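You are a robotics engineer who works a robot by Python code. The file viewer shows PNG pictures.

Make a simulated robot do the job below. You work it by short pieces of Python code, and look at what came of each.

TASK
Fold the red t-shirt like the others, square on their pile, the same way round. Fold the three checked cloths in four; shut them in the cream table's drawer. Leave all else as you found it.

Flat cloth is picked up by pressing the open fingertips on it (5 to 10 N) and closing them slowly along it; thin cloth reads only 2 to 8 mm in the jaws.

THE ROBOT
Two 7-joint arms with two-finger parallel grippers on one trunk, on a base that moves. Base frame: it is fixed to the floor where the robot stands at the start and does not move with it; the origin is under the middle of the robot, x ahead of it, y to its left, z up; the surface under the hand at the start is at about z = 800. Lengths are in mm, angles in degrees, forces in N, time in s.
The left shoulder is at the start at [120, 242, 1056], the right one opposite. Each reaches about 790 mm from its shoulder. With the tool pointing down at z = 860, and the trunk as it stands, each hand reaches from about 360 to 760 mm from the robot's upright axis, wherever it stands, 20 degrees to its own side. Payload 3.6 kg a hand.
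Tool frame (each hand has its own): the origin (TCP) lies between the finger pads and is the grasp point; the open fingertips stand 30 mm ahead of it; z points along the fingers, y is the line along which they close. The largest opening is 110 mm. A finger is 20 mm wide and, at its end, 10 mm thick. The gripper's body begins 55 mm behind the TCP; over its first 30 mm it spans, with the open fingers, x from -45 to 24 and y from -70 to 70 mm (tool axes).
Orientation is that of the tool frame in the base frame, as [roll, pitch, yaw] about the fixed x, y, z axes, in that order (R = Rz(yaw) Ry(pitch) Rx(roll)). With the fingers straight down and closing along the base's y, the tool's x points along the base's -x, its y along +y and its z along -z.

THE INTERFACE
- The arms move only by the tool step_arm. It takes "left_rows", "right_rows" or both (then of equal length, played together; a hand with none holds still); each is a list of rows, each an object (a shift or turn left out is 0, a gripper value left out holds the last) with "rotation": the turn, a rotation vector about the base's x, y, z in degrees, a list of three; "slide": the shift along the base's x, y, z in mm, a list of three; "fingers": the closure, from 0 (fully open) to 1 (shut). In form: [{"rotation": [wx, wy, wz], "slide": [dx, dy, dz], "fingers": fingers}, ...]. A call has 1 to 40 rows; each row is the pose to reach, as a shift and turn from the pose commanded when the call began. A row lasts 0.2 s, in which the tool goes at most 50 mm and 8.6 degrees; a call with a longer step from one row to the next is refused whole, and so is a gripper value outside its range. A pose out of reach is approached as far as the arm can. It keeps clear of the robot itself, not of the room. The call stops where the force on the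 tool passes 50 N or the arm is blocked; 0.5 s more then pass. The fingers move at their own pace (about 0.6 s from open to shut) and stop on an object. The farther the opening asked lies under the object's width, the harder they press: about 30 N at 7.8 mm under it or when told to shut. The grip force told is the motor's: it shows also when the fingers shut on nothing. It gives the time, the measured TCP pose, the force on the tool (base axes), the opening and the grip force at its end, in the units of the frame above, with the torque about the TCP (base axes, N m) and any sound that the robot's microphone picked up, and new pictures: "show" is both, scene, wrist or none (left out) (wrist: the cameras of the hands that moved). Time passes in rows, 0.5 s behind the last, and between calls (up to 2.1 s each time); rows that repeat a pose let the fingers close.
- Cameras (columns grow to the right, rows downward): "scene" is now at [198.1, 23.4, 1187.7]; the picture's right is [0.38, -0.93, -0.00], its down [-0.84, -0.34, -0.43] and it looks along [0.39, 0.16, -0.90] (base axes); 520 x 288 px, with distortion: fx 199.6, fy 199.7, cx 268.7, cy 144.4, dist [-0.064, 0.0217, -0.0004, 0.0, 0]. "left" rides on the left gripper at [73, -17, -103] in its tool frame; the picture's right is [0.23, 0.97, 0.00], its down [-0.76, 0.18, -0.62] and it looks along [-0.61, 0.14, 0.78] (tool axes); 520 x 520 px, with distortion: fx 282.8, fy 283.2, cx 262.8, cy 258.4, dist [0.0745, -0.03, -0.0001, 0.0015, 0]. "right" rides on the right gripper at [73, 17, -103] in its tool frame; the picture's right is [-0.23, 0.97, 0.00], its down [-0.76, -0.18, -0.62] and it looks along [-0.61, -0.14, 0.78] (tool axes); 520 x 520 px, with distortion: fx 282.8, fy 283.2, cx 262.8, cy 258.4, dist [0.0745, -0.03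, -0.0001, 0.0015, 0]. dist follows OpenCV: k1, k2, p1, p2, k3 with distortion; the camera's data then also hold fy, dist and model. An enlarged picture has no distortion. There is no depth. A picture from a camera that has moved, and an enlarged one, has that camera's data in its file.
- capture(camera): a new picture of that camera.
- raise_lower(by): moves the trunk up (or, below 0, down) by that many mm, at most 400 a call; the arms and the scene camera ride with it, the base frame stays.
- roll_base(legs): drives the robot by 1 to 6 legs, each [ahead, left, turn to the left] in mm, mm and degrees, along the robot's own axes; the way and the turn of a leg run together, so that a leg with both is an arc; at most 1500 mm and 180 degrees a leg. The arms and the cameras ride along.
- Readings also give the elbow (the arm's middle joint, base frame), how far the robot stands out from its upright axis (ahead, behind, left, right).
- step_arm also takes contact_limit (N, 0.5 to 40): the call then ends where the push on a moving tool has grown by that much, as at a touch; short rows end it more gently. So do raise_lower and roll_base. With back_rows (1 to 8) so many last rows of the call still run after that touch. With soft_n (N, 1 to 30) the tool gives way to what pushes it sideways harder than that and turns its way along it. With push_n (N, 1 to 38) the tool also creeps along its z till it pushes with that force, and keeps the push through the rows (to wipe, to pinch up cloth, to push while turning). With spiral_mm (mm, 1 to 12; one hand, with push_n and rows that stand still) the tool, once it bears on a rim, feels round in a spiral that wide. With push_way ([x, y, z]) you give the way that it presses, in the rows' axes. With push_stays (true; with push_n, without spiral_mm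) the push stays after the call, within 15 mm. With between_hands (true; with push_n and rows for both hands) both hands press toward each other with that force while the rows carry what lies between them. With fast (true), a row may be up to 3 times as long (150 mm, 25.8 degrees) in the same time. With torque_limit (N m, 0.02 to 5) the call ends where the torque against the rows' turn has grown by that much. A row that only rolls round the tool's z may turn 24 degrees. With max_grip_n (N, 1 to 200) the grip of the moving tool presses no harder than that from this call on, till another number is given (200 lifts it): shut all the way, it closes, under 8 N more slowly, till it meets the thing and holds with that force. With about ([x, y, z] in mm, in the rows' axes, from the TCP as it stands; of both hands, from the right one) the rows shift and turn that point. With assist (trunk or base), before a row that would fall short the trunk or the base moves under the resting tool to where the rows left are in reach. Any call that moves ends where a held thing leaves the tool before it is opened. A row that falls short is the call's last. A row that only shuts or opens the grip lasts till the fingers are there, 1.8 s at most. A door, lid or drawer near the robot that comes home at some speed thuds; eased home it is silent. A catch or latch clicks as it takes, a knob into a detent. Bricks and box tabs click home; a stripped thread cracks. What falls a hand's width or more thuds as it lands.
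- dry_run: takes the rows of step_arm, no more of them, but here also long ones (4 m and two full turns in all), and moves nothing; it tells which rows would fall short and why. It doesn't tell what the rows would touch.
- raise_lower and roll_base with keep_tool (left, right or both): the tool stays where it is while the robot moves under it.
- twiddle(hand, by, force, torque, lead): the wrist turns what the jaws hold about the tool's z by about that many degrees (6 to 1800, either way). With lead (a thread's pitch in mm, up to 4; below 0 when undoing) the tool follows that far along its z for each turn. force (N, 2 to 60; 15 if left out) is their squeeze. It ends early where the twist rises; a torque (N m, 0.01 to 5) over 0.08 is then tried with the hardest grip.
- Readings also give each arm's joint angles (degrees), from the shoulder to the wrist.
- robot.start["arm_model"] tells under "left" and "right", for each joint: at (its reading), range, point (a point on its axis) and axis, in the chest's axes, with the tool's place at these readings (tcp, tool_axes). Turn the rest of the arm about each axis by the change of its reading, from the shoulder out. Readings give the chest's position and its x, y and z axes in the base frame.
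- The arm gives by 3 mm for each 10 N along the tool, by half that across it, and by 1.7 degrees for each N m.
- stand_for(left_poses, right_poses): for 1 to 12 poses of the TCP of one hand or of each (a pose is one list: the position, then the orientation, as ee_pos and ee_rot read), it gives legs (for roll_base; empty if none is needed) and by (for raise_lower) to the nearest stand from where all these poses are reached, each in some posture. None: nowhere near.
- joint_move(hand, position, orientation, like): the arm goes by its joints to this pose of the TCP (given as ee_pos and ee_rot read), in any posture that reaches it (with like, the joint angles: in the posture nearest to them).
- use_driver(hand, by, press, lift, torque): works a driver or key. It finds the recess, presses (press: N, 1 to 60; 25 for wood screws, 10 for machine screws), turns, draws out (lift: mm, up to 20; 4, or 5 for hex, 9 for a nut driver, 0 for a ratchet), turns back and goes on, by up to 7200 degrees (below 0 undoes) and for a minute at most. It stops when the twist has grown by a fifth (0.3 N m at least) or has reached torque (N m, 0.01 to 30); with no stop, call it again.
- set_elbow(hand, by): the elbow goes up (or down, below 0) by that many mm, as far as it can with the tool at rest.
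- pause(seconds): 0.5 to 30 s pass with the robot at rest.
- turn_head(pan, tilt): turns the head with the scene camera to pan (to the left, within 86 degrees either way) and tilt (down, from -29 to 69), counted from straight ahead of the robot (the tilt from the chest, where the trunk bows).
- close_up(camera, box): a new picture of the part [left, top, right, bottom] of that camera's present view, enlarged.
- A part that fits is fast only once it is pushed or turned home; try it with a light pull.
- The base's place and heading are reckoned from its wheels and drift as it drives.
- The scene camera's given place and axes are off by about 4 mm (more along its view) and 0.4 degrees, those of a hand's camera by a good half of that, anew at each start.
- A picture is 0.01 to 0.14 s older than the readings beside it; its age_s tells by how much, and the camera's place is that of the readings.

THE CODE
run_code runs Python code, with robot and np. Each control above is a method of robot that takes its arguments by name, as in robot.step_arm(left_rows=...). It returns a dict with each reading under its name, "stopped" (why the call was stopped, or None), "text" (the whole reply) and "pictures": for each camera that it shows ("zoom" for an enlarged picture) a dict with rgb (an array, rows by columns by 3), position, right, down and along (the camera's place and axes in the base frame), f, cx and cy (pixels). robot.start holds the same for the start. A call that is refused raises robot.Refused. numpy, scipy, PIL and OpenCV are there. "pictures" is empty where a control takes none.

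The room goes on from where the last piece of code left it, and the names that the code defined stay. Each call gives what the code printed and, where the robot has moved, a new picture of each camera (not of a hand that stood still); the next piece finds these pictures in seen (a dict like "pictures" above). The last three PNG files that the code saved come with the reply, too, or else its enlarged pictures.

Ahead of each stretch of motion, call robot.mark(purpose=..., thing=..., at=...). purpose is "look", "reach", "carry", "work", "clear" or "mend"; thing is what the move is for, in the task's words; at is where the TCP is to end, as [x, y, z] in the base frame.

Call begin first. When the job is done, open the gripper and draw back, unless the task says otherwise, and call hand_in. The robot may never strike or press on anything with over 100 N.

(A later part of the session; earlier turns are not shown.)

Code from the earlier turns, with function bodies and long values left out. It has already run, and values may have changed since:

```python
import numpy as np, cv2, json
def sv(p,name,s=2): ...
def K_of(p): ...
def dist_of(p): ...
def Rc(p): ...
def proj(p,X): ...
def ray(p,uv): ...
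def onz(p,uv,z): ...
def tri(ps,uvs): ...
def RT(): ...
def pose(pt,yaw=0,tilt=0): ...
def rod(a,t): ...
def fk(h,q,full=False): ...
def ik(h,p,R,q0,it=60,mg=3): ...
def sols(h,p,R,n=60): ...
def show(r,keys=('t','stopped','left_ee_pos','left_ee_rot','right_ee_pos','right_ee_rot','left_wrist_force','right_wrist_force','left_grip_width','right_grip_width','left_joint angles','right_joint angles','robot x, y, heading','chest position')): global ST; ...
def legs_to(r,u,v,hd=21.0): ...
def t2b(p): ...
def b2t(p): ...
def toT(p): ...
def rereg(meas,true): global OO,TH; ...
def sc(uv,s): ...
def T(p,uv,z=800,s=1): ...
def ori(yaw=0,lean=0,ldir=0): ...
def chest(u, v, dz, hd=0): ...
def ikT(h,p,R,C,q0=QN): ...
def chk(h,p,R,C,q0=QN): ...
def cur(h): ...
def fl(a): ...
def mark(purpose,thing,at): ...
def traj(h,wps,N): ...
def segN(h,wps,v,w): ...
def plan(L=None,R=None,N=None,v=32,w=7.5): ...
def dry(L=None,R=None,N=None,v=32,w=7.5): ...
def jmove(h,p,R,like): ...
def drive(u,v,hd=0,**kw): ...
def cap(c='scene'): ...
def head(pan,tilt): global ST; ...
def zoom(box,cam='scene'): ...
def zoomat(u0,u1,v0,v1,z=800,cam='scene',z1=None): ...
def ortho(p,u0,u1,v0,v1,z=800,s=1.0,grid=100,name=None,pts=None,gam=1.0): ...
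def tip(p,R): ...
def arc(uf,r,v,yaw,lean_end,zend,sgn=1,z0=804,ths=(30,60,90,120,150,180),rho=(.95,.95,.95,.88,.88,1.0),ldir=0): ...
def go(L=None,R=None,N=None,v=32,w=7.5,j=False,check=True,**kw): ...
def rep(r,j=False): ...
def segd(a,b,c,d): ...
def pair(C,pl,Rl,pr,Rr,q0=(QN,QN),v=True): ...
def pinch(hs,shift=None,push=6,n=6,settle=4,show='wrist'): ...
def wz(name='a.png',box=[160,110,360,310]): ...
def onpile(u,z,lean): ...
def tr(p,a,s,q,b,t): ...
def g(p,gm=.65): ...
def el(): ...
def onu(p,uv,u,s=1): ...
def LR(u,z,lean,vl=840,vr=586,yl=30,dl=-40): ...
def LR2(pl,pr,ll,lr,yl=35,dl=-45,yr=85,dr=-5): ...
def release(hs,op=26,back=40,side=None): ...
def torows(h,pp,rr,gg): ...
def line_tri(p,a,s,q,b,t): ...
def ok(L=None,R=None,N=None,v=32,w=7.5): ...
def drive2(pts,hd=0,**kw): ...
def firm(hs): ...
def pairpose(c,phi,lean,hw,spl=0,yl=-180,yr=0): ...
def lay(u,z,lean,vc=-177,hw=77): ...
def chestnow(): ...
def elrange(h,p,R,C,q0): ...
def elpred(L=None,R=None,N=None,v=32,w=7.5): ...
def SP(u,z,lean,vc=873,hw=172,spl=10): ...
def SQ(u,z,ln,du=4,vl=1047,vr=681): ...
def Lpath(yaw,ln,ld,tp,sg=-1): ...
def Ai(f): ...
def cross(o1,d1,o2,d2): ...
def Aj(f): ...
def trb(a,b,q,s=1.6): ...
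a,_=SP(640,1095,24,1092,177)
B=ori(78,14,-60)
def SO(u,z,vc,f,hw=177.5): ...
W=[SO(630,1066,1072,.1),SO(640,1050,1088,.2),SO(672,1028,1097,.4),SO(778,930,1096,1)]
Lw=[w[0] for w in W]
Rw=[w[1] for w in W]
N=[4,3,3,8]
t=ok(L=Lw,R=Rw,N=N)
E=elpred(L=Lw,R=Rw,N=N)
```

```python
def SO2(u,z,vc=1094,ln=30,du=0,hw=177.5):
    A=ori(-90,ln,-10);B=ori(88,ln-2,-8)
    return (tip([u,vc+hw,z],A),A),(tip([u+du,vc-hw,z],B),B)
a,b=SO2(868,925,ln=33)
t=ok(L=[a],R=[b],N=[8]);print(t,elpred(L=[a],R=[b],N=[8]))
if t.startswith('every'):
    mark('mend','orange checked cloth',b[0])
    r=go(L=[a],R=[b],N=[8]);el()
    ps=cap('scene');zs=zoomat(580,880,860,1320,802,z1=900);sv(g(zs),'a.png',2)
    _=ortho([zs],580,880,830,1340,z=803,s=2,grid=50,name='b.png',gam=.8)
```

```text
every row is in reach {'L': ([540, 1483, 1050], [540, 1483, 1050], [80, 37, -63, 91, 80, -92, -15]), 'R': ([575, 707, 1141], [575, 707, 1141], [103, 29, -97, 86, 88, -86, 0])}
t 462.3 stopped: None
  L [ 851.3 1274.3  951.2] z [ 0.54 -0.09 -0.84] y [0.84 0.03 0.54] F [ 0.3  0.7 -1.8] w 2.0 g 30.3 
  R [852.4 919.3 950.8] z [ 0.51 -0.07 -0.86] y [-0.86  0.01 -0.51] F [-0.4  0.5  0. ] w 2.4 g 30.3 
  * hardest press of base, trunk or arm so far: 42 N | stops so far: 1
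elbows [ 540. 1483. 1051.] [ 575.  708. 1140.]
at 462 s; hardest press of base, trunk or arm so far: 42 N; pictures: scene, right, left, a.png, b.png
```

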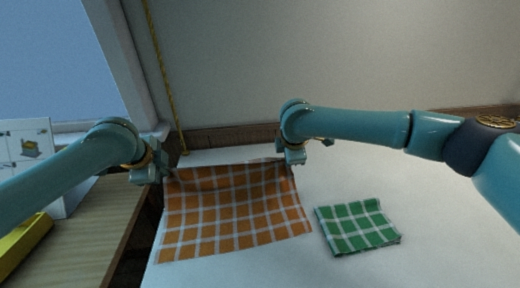

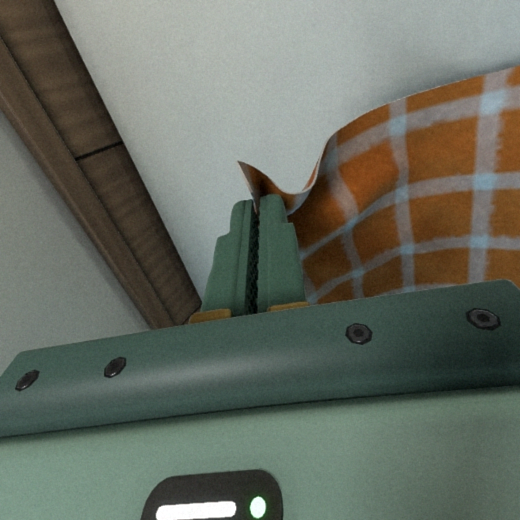

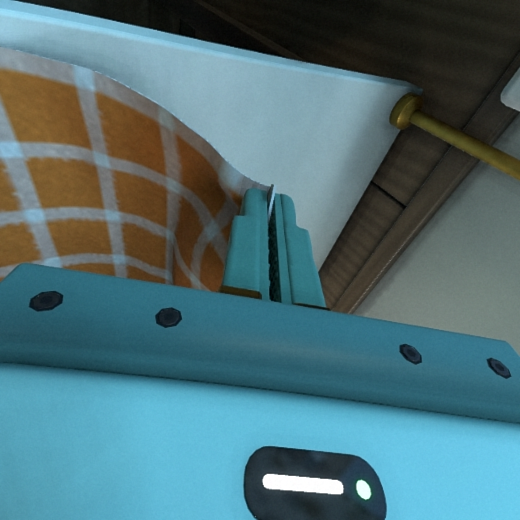

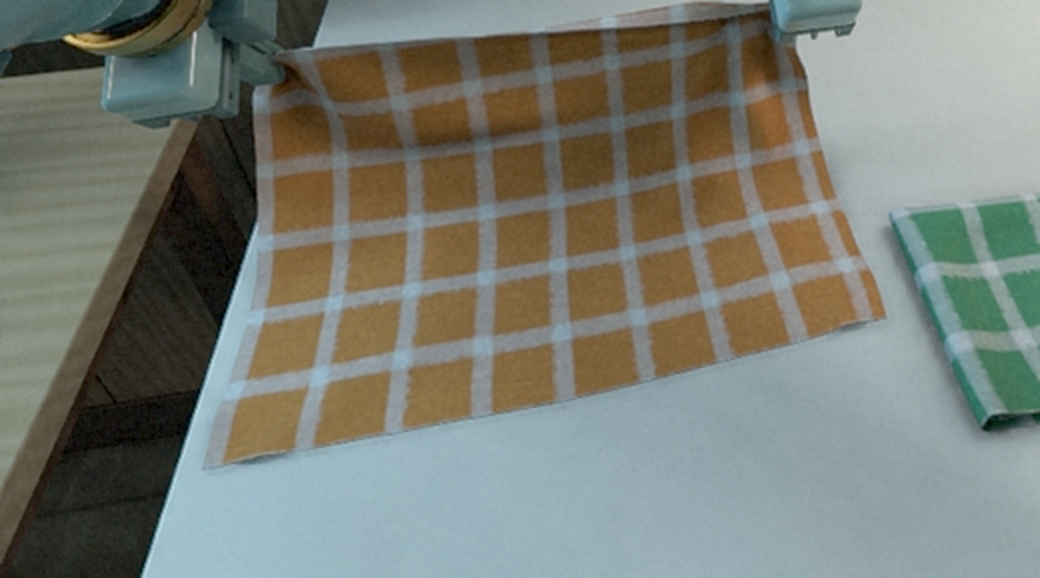

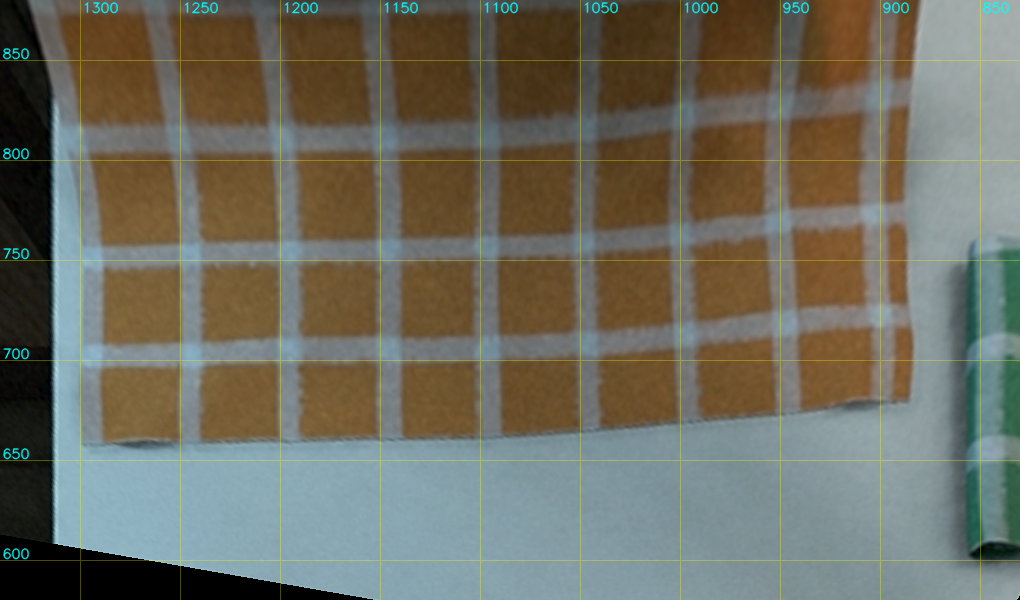

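```python
W=[SO2(820,930,ln=30,du=12),SO2(775,900,ln=28,du=19),SO2(728,855,ln=26,du=20),SO2(692,815,ln=24,du=19)]
Lw=[w[0] for w in W];Rw=[w[1] for w in W];N=[4,3,3,5]
t=ok(L=Lw,R=Rw,N=N);print(t);E=elpred(L=Lw,R=Rw,N=N);print(E)
if t.startswith('every') and min(E['R'][0][2],E['L'][0][2])>950:
    mark('work','orange checked cloth',Rw[-1][0])
    r=go(L=Lw,R=Rw,N=N,j=True);el()
    pl=cap('left');pr=cap('right');zs=zoomat(620,860,860,1320,802,z1=850)
    a=ortho([pl],640,840,1200,1320,z=805,s=3,grid=20,gam=.8);b=ortho([pr],660,860,860,980,z=805,s=3,grid=20,gam=.8);sv(np.hstack([a,b]),'a.png',1.2)
    _=ortho([zs],600,880,830,1340,z=806,s=2,grid=50,name='b.png',gam=.8)
```

```text
every row is in reach
{'L': ([468, 1543, 1013], [468, 1543, 1013], [65, 51, -71, 123, 75, -96, 7]), 'R': ([548, 662, 1099], [548, 662, 1099], [95, 38, -105, 115, 81, -89, 23])}
t 466.5 stopped: None
  L [ 680.1 1273.5  842.5] z [ 0.4  -0.07 -0.91] y [0.92 0.01 0.4 ] F [0.8 0.4 0.1] w 2.0 g 29.9 [ 65  51 -71 123  74 -96   8]
  R [699.6 917.7 843.2] z [ 0.37 -0.05 -0.93] y [-0.93  0.03 -0.37] F [-0.2  0.5  0.3] w 2.4 g 30.4 [  95   38 -104  115   81  -90   23]
  * hardest press of base, trunk or arm so far: 42 N | stops so far: 1
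  base [ 198. 1072.] 0.0 chest [ 269. 1074. 1138.]
elbows [ 468. 1542. 1013.] [ 547.  660. 1097.]
at 467 s; hardest press of base, trunk or arm so far: 42 N; pictures: scene, right, left, a.png, b.png
```

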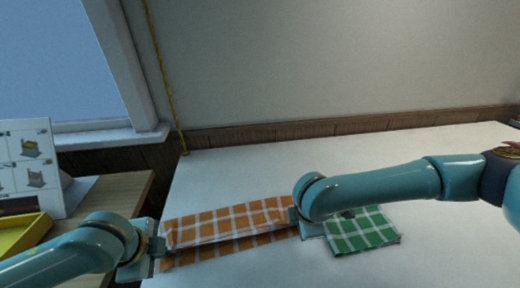

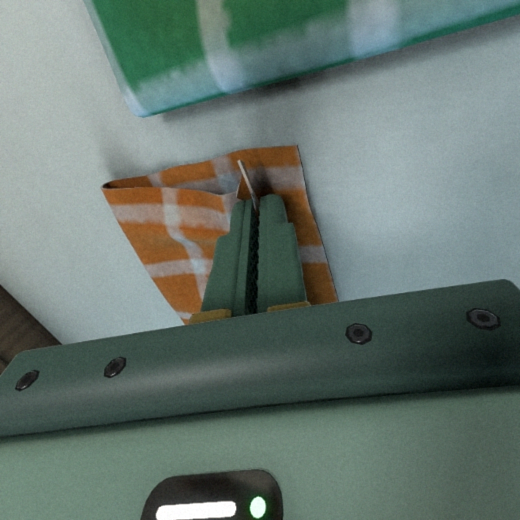

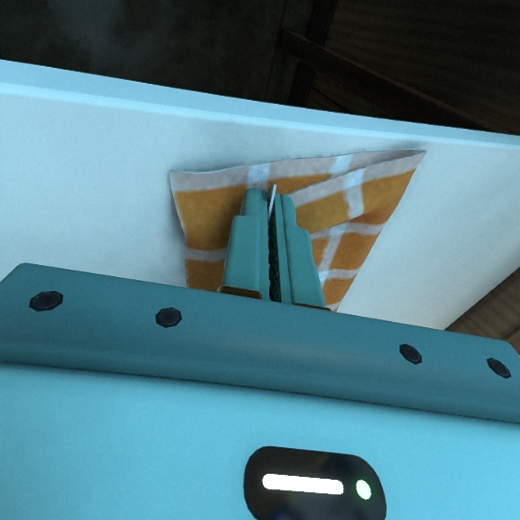

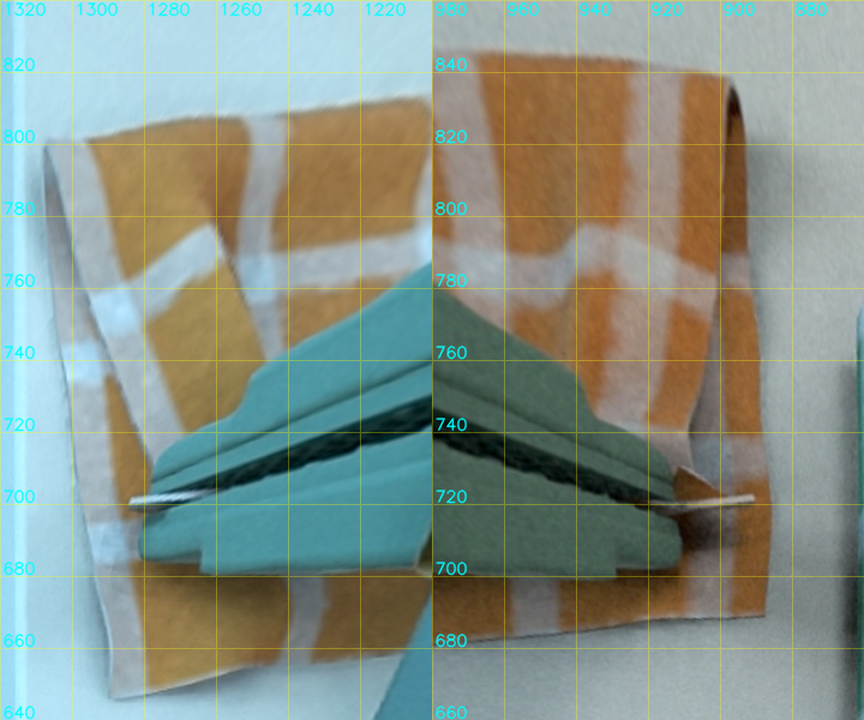

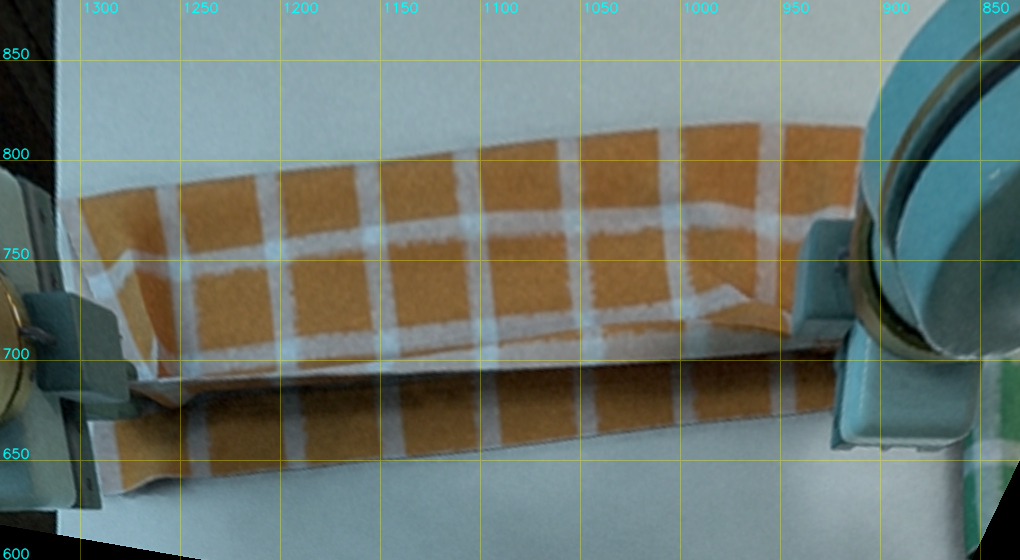

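```python
W=release('LR',op=26,back=45)
for yaw in (-180,0):
  for ln,ld in [(4,90),(8,30),(12,15),(0,0)]:
    A0=ori(yaw+4,ln,ld);A1=ori(yaw+4,0,0);A2=ori(yaw+4,22,-90)
    Lw=W['L']+[(tip((760,1100,900),A1),A1,40),(tip((762,902,850),A0),A0,40),(tip((762,902,809),A0),A0,40),(tip((745,1095,990),A1),A1),(tip((725,1298,818),A2),A2)]
    B=ori(40,10,0)
    Rw=W['R']+[(tip((690,690,920),B),B,34),(None,),(None,),(None,),(None,)]
    print(yaw,ln,ld,ok(L=Lw,R=Rw)[:130],elpred(L=Lw,R=Rw)['L'])
```

```text
-180 4 90 left hand would fall short: row 10, 11, 12, 13, 14 (row 10: joint 2 at its end (1 is at the shoulder); short by 35.0 mm and 1.0 de ([472, 1540, 1016], [483, 1540, 1035], [72, 50, -68, 93, 116, -90, -113])
-180 8 30 left hand would fall short: row 10, 11, 12, 13, 14 (row 10: joint 2 at its end (1 is at the shoulder); short by 19.0 mm and 1.0 de ([475, 1524, 993], [475, 1524, 993], [60, 46, -50, 93, 113, -103, -108])
-180 12 15 left hand would fall short: row 10, 11, 12, 13 (row 10: joint 2 at its end (1 is at the shoulder); short by 6.0 mm and 0.0 degrees ([472, 1540, 1016], [481, 1537, 1024], [68, 50, -63, 93, 115, -93, -112])
-180 0 0 left hand would fall short: row 10, 11, 12, 13, 14 (row 10: joint 2 at its end (1 is at the shoulder); short by 23.0 mm and 0.0 de ([479, 1533, 1014], [479, 1533, 1014], [65, 48, -59, 93, 114, -97, -110])
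0 4 90 left hand would fall short: row 11, 12, 13, 14, 15 (row 11: joint 2 at its end (1 is at the shoulder); short by 31.0 mm and 1.0 de ([472, 1540, 1016], [484, 1540, 1035], [72, 50, -68, 93, 116, -90, 67])
0 8 30 left hand would fall short: row 11, 12, 13, 14, 15 (row 11: joint 2 at its end (1 is at the shoulder); short by 17.0 mm and 1.0 de ([475, 1524, 993], [475, 1524, 993], [60, 46, -50, 93, 113, -103, 72])
0 12 15 left hand would fall short: row 11, 12, 13, 14 (row 11: joint 2 at its end (1 is at the shoulder); short by 5.0 mm and 0.0 degrees ([472, 1540, 1016], [481, 1537, 1024], [68, 50, -63, 93, 115, -93, 68])
0 0 0 left hand would fall short: row 11, 12, 13, 14, 15 (row 11: joint 2 at its end (1 is at the shoulder); short by 22.0 mm and 0.0 de ([479, 1532, 1012], [479, 1532, 1012], [65, 48, -58, 93, 114, -97, 70])
at 467 s; hardest press of base, trunk or arm so far: 42 N; pictures: scene
```

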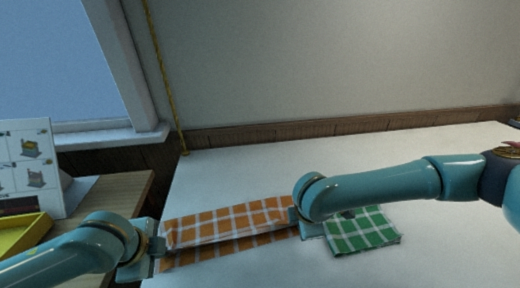

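```python
W={}
for h,dx in (('L',-8),('R',-5)):
    p,R=cur(h);y=R[:,1]*np.sign(R[2,1]);p1=p+[dx,0,2];p2=p1+y*9+[-4,0,2]
    W[h]=[(p1,None,0),(p2,None,26),(p2-R[:,2]*45+[-6,0,0],None,30)]
A=ori(-176,4,90);Am=ori(-120,12,0);B=ori(0,4,-90);Bm=ori(55,10,0)
Lw=W['L']+[(tip((700,1200,905),Am),Am,36),(tip((760,1010,890),A),A,40)]
Rw=W['R']+[(tip((690,850,915),Bm),Bm,36),(tip((685,760,920),B),B,42)]
N=[2,3,3,5,9]
t=ok(L=Lw,R=Rw,N=N);print(t);E=elpred(L=Lw,R=Rw,N=N);print(E)
if t.startswith('every') and min(E['R'][0][2],E['L'][0][2])>950:
    mark('clear','orange checked cloth',Lw[-1][0])
    r=go(L=Lw,R=Rw,N=N,j=True);el()
    zs=zoomat(620,860,860,1320,802,z1=850);sv(g(zs),'a.png',2)
    _=ortho([zs],600,880,830,1340,z=806,s=2,grid=50,name='b.png',gam=.8)
```

```text
every row is in reach
{'L': ([466, 1544, 1014], [580, 1219, 1077], [88, -13, -68, 48, 107, -128, -74]), 'R': ([546, 660, 1097], [472, 583, 1178], [118, 58, -110, 108, 126, -102, 80])}
t 471.9 stopped: None
  L [ 760.  1007.6  919.1] z [-0.    0.07 -1.  ] y [ 0.07 -0.99 -0.07] F [ 1.   1.2 -2.5] w 40.0 g 0.0 [  88  -13  -69   47  107 -128  -75]
  R [686.  761.6 949.9] z [-0.   -0.07 -1.  ] y [ 0.    1.   -0.07] F [-0.  -0.3  0.2] w 42.0 g 0.0 [ 117   58 -109  107  126 -103   80]
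  * hardest press of base, trunk or arm so far: 42 N | stops so far: 1
  base [ 198. 1072.] 0.0 chest [ 268. 1074. 1139.]
elbows [ 579. 1217. 1079.] [ 472.  584. 1177.]
at 472 s; hardest press of base, trunk or arm so far: 42 N; pictures: scene, right, left, a.png, b.png
```

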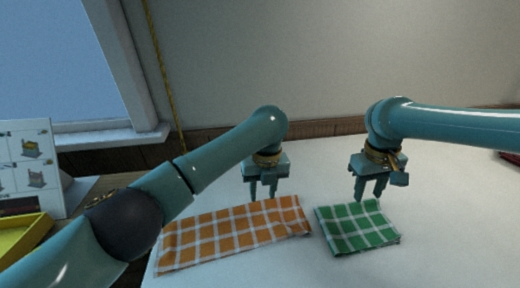

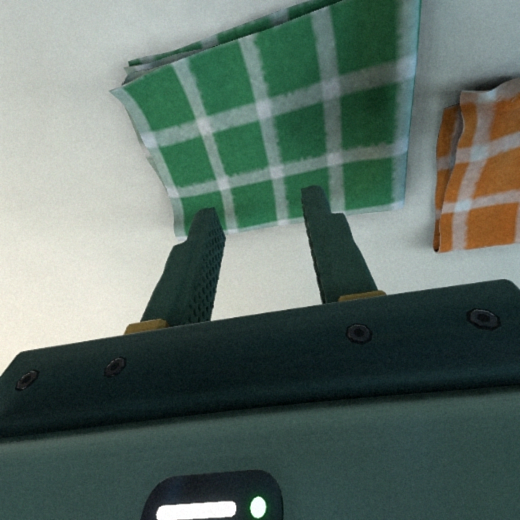

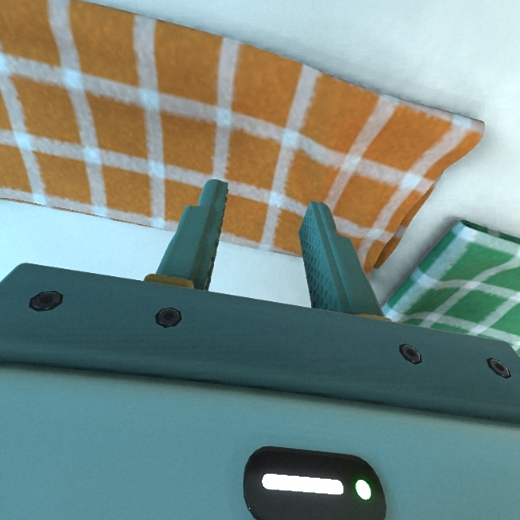

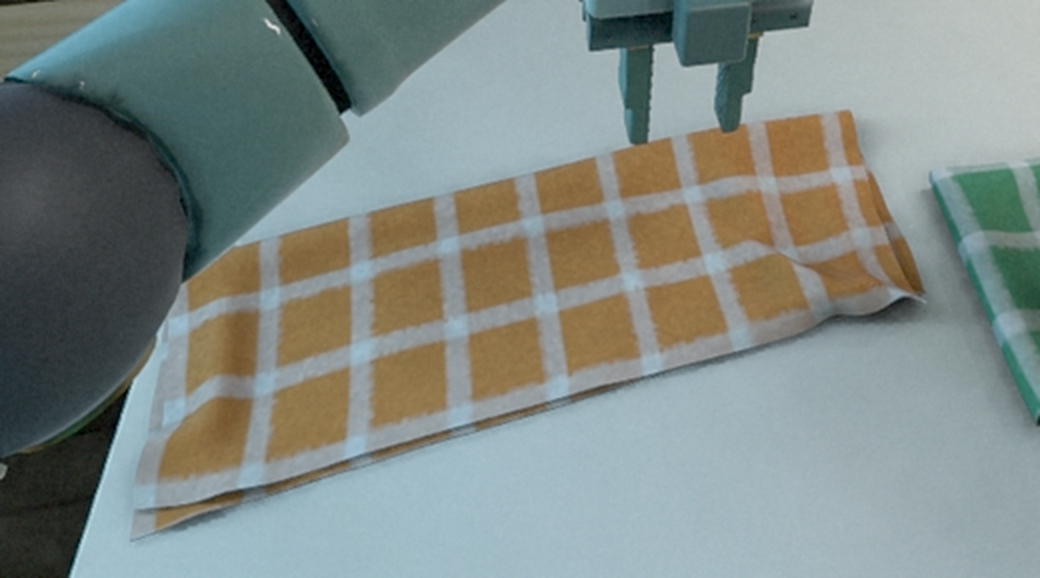

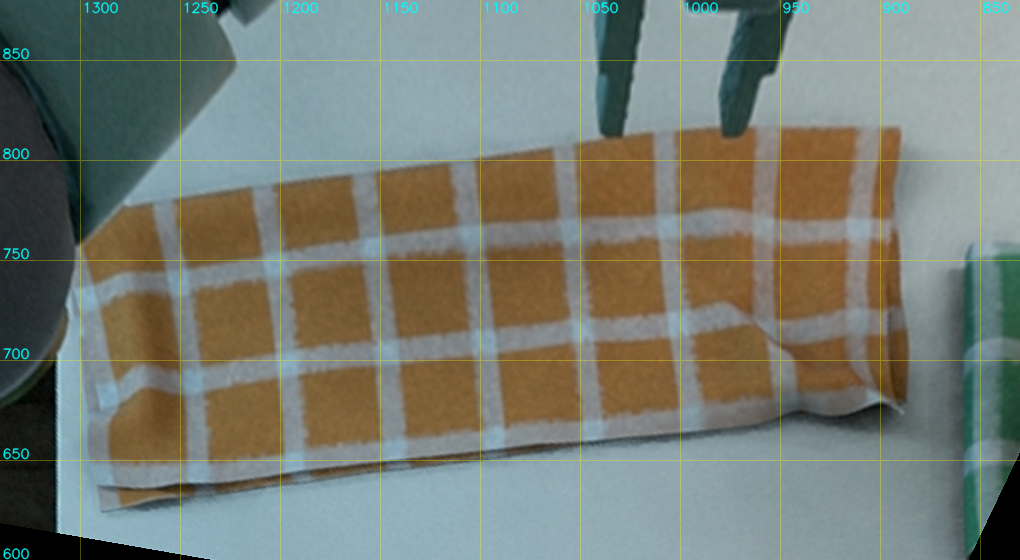

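```python
mark('reach','orange checked cloth',cur('L')[0]+[0,-105,0])
drive(198,967,0);el()
pl=cap('left');zs=zoomat(600,860,860,1320,802,z1=830)
_=ortho([zs],600,880,830,1340,z=806,s=2,grid=50,name='b.png',gam=.8)
_=ortho([pl],660,860,830,990,z=804,s=4,grid=20,name='a.png',gam=.8)
```

```text
t 473.6 stopped: None
  L [760.4 902.6 919.1] z [-0.    0.07 -1.  ] y [ 0.07 -0.99 -0.07] F [ 1.1  1.5 -2.4] w 40.0 g 0.0 [  88  -13  -69   47  107 -128  -75]
  R [685.9 656.4 949.9] z [-0.   -0.07 -1.  ] y [ 0.    1.   -0.07] F [-0.  -0.3  0.2] w 42.0 g 0.0 [ 117   58 -109  107  126 -103   80]
  * hardest press of base, trunk or arm so far: 42 N | stops so far: 1
  base [198. 965.] -0.1 chest [ 268.  969. 1139.]
elbows [ 579. 1113. 1079.] [ 471.  478. 1177.]
at 474 s; hardest press of base, trunk or arm so far: 42 N; pictures: scene, right, left, b.png, a.png
```

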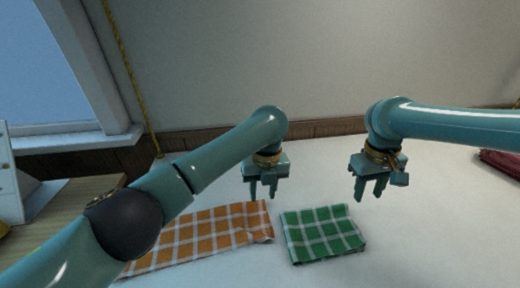

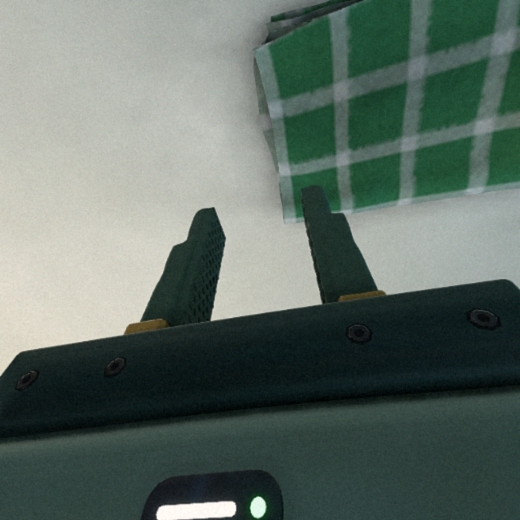

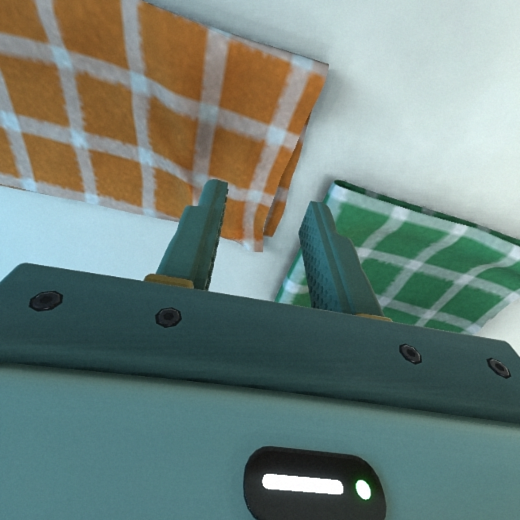

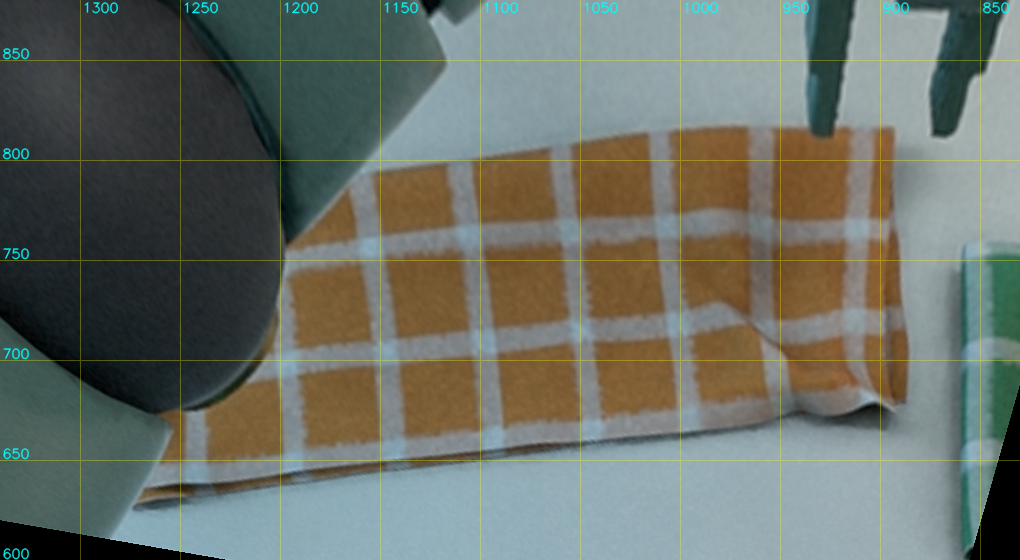

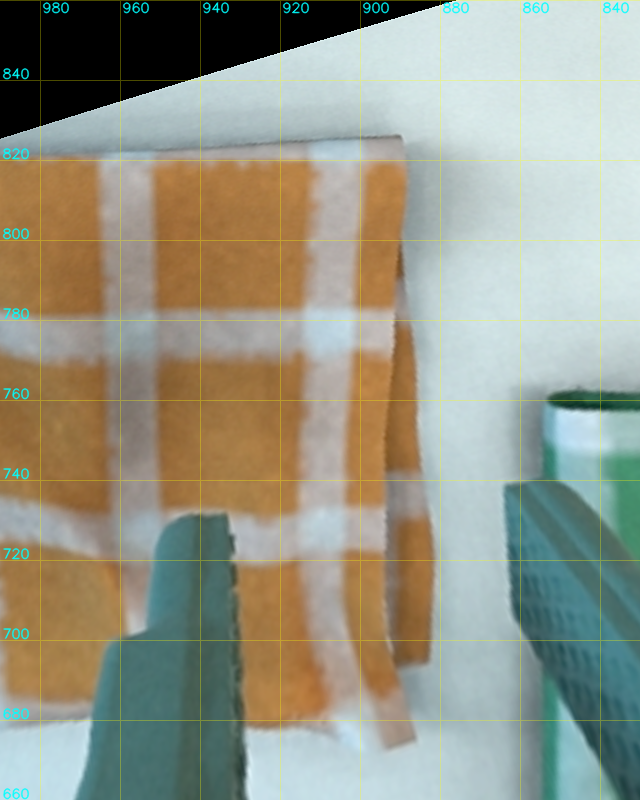

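```python
A0=ori(-176,3,94)
Lw=[(tip((758,900,811),A0),A0,42)]
t=ok(L=Lw,N=[5]);print(t,elpred(L=Lw,N=[5]))
mark('reach','orange checked cloth',Lw[0][0])
r=go(L=Lw,N=[5])
r=pinch('L',{'L':[-1,16,0]},settle=4,n=6,push=6)
r=firm('L') or r
el();zl=zoom([170,80,370,280],'left');sv(g(zl),'b.png',1.4)
```

```text
every row is in reach {'L': ([567, 1105, 1042], [567, 1105, 1042], [81, -15, -71, 42, 95, -114, -85])}
t 475.4 stopped: None
  L [758.3 898.2 841. ] z [-0.01  0.05 -1.  ] y [ 0.07 -1.   -0.05] F [ 0.9  1.3 -2.5] w 42.0 g 0.1 
  R [685.9 656.3 949.8] z [-0.   -0.07 -1.  ] y [ 0.    1.   -0.07] F [ 0.3 -0.5  0. ] w 42.0 g 0.1 
  * hardest press of base, trunk or arm so far: 42 N | stops so far: 1
t 477.9 stopped: None
  L [756.9 913.6 834.4] z [-0.    0.05 -1.  ] y [ 0.07 -1.   -0.05] F [1.2 0.  6.3] w 4.0 g 28.9 
  R [685.3 656.1 950. ] z [-0.   -0.07 -1.  ] y [ 0.    1.   -0.07] F [-0.1 -0.4  0. ] w 42.0 g 0.0 
  * hardest press of base, trunk or arm so far: 42 N | stops so far: 1
elbows [ 569. 1125. 1031.] [ 471.  478. 1177.]
at 478 s; hardest press of base, trunk or arm so far: 42 N; pictures: scene, left, b.png
```

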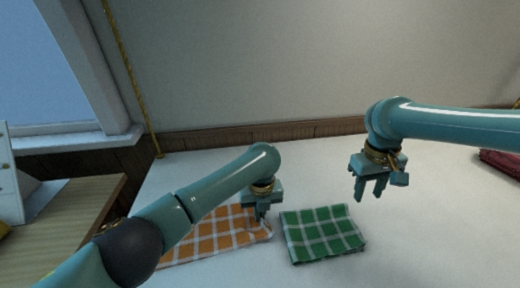

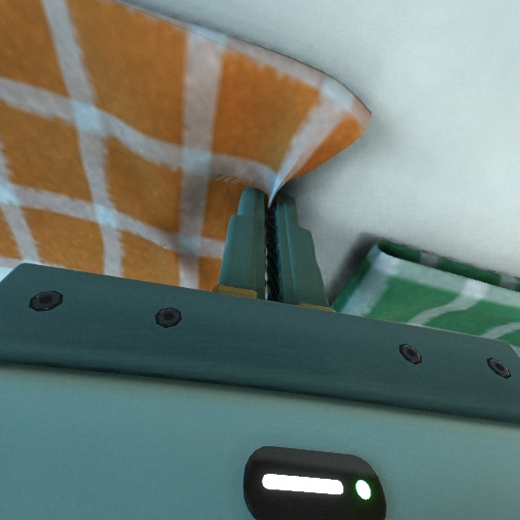

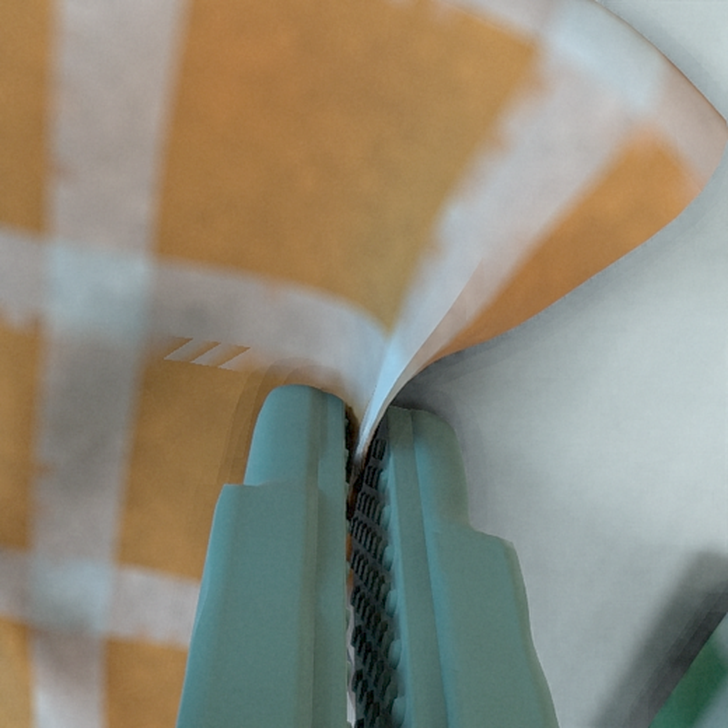

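```python
Lw=[(tip((753,958,858),A0),A0)]
mark('work','orange checked cloth',Lw[0][0])
r=go(L=Lw,N=[4])
zl=zoom([150,30,420,300],'left');sv(g(zl),'b.png',1.4)
zs=zoomat(660,850,860,1020,802,z1=870);sv(g(zs),'a.png',1.6)
```

```text
t 479.2 stopped: None
  L [753.5 958.2 884.6] z [-0.    0.05 -1.  ] y [ 0.07 -1.   -0.05] F [ 0.7  1.4 -2.5] w 4.0 g 28.8 
  R [685.9 656.2 949.8] z [-0.   -0.07 -1.  ] y [ 0.    1.   -0.07] F [ 0.2 -0.5  0.1] w 42.0 g 0.0 
  * hardest press of base, trunk or arm so far: 42 N | stops so far: 1
at 480 s; hardest press of base, trunk or arm so far: 42 N; pictures: scene, left, b.png, a.png
```

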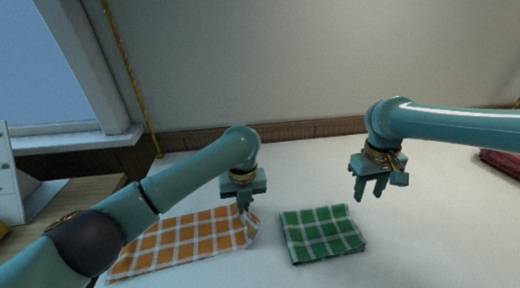

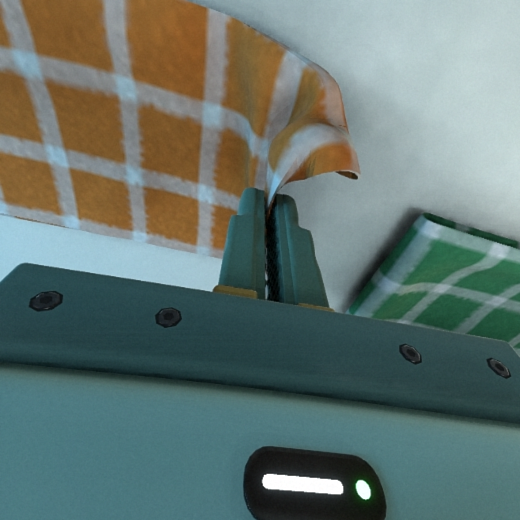

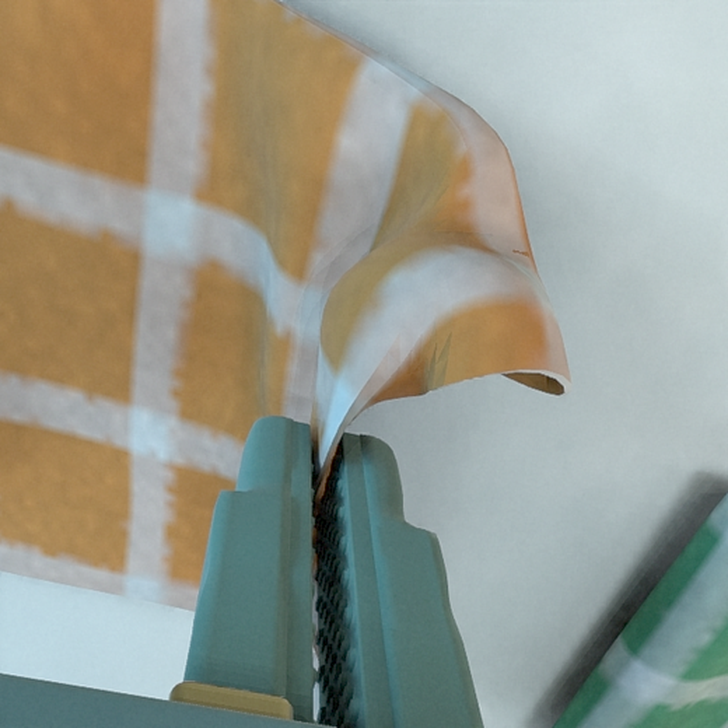

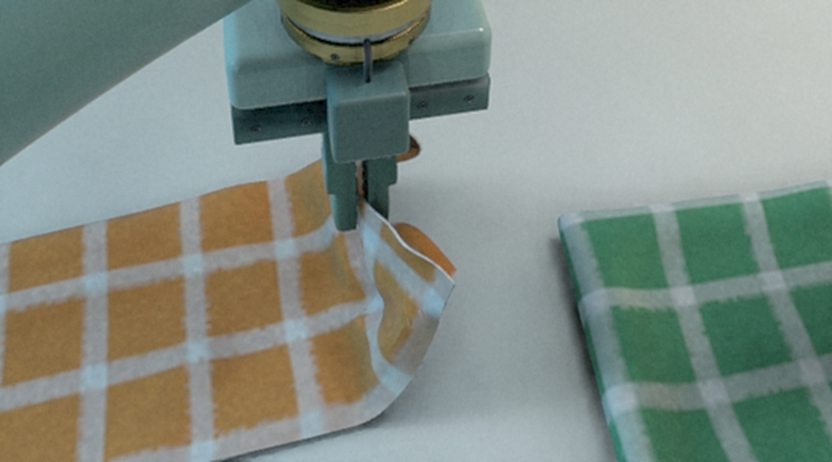

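```python
A1=ori(-174,8,-84);A2=ori(-173,26,-83)
Lw=[(tip((746,1020,925),A0),A0),(tip((737,1095,975),A1),A1),(tip((727,1175,930),A2),A2),(tip((719,1250,865),A2),A2)]
N=[4,4,5,5];t=ok(L=Lw,N=N);E=elpred(L=Lw,N=N);print(t,E)
if t.startswith('every') and E['L'][0][2]>950:
    mark('work','orange checked cloth',Lw[-1][0])
    r=go(L=Lw,N=N);el()
    pl=cap('left');zl=zoom([110,0,430,320],'left');sv(g(zl),'b.png',1.4)
    zs=zoomat(610,820,1070,1320,802,z1=880);sv(g(zs),'a.png',1.6)
```

```text
every row is in reach {'L': ([443, 1437, 986], [443, 1437, 986], [51, 49, -29, 95, 120, -115, -106])}
t 483.8 stopped: None
  L [ 716.9 1261.8  891.5] z [ 0.05 -0.43 -0.9 ] y [ 0.11 -0.89  0.44] F [ 0.6  1.1 -2.1] w 4.0 g 28.1 
  R [685.8 656.3 949.7] z [-0.   -0.07 -1.  ] y [ 0.    1.   -0.07] F [ 0.2 -0.6  0.2] w 42.0 g 0.1 
  * hardest press of base, trunk or arm so far: 42 N | stops so far: 1
elbows [ 444. 1440.  988.] [ 471.  478. 1176.]
at 484 s; hardest press of base, trunk or arm so far: 42 N; pictures: scene, left, b.png, a.png
```

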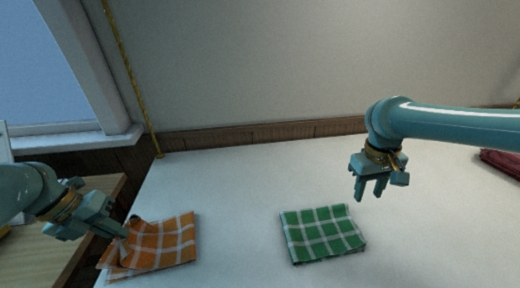

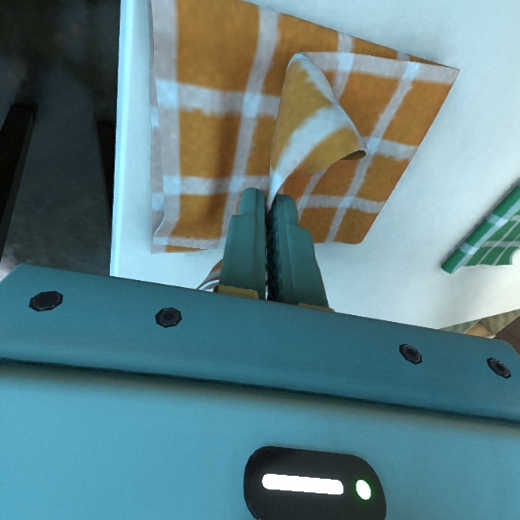

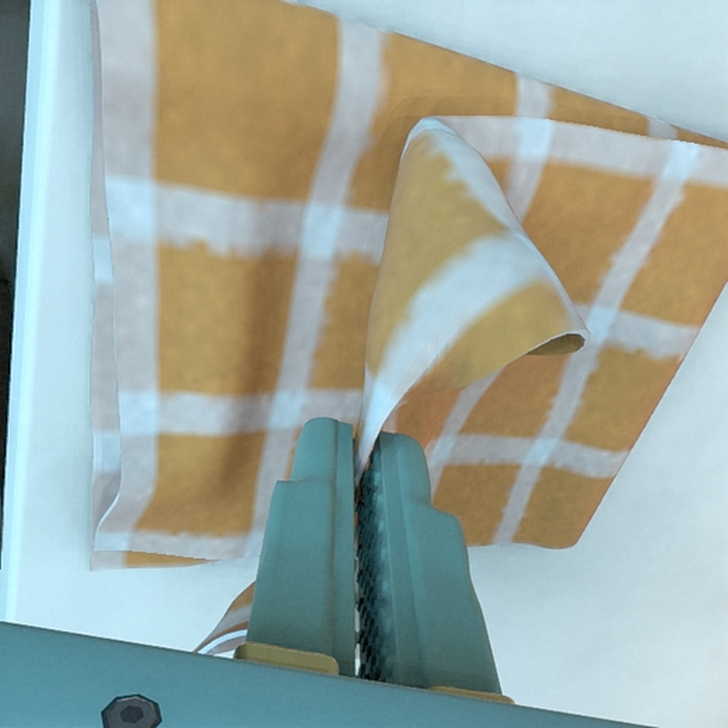

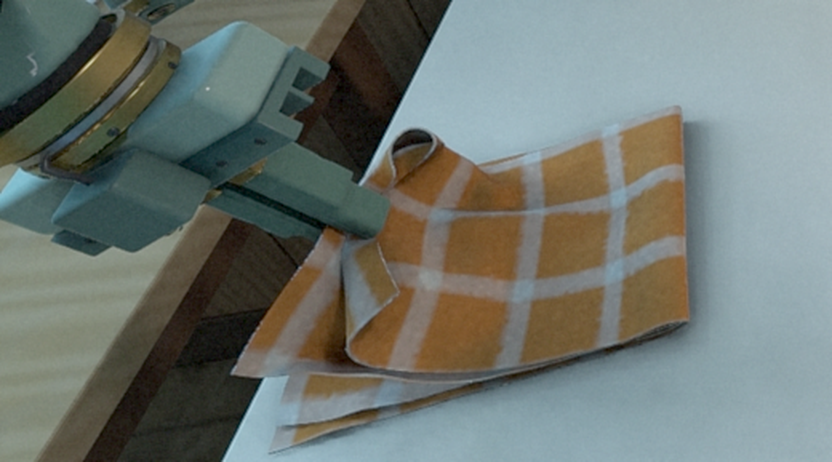

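```python
_=ortho([zs],600,830,1060,1340,z=810,s=3,grid=20,name='a.png',gam=.8)
ps=cap('scene');sv(g(ps),'b.png',2)
print(T(pl,[(151,252),(150,100)],804))
print('p1 corner at z',[T(p1,[(467,508),(752,394)],z,2.2).tolist() for z in (780,800,820,840)])
print([T(ps,[(250,347)],z,2).tolist() for z in (780,800,820,840)])
```

```text
[[ 644. 1288.  804.]
 [ 744. 1299.  804.]]
Traceback (most recent call last):
  File "code11", line 23, in T
    def T(p,uv,z=800,s=1): return onz(p,sc(np.reshape(uv,(-1,2)),s),z).round()
                                  ~~~^^^^^^^^^^^^^^^^^^^^^^^^^^^^^^^^^
  File "code3", line 26, in onz
    d=ray(p,uv); o=np.array(p['position'])
  File "code3", line 22, in ray
    n=cv2.undistortPointsIter(uv,K_of(p),dist_of(p),None,None,(3,100,1e-9)).reshape(-1,2)
                                 ~~~~^^^
  File "code3", line 3, in K_of
    return np.array([[p['f'],0,p['cx']],[0,p.get('fy',p['f']),p['cy']],[0,0,1.]])
                      ~^^^^^
IndexError: only integers, slices (`:`), ellipsis (`...`), numpy.newaxis (`None`) and integer or boolean arrays are valid indices
at 484 s; hardest press of base, trunk or arm so far: 42 N; pictures: a.png, b.png
```

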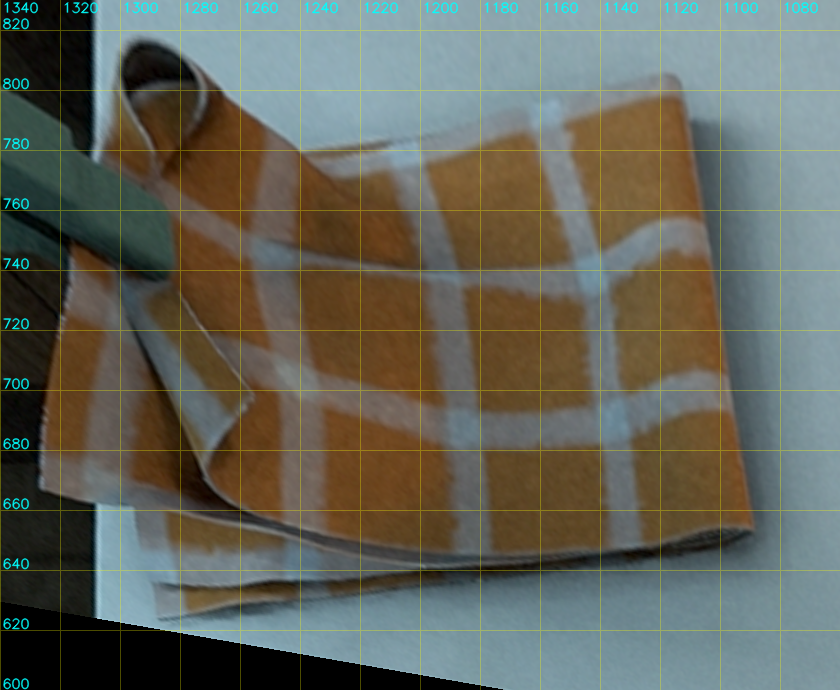

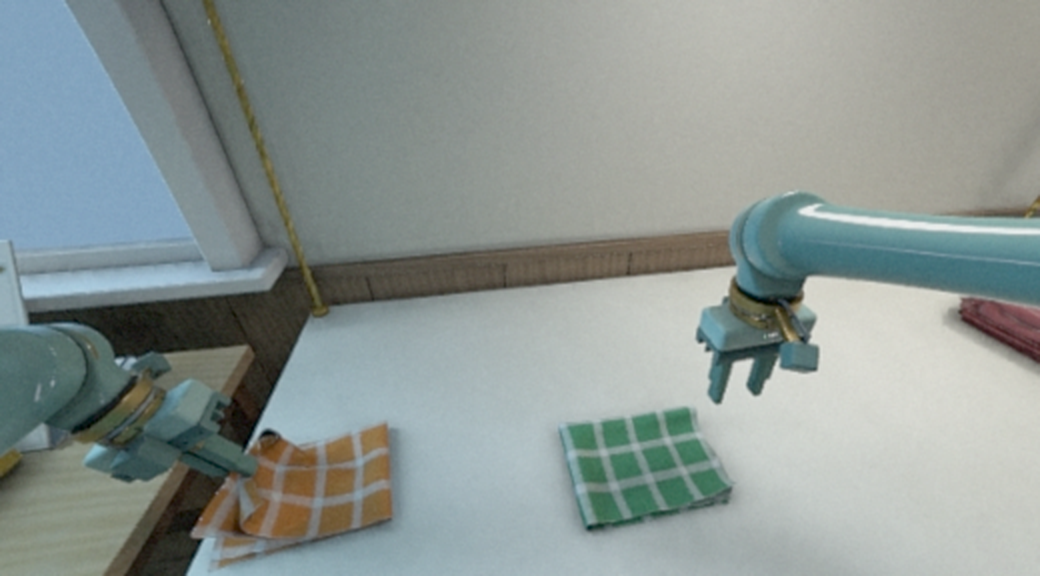

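```python
d1=ray(ps,sc(np.array([(250,347)]),2))[0];d2=ray(ps,sc(np.array([(307,341)]),2))[0]
X,Y=cross(ps['position'],d1,ps['position']+[0,106,0],d2);print('neighbour corner',X.round(),Y.round())
A2=ori(-173,34,-83)
Lw=[(tip((716,1274,823),A2),A2)]
t=ok(L=Lw,N=[5]);E=elpred(L=Lw,N=[5]);print(t,E)
if t.startswith('every') and E['L'][0][2]>X[2]+120 and X[2]<825:
    mark('work','orange checked cloth',Lw[-1][0])
    r=go(L=Lw,N=[5]);el()
    pl=cap('left');zl=zoom([150,0,470,320],'left');sv(g(zl),'b.png',1.4)
    zs=zoomat(610,820,1070,1320,802,z1=860);sv(g(zs),'a.png',1.6)
```

```text
neighbour corner [1027. 1402.  802.] [1028. 1402.  803.]
every row is in reach {'L': ([418, 1439, 964], [418, 1439, 964], [41, 49, -22, 88, 120, -108, -122])}
t 485.5 stopped: None
  L [ 714.1 1292.1  847.4] z [ 0.07 -0.56 -0.83] y [ 0.1  -0.82  0.56] F [ 0.4  1.  -2. ] w 4.0 g 28.0 
  R [685.9 656.3 949.8] z [-0.   -0.07 -1.  ] y [ 0.    1.   -0.07] F [ 0.3 -0.5  0. ] w 42.0 g 0.1 
  * hardest press of base, trunk or arm so far: 42 N | stops so far: 1
elbows [ 417. 1440.  965.] [ 471.  478. 1176.]
at 485 s; hardest press of base, trunk or arm so far: 42 N; pictures: scene, left, b.png, a.png
```

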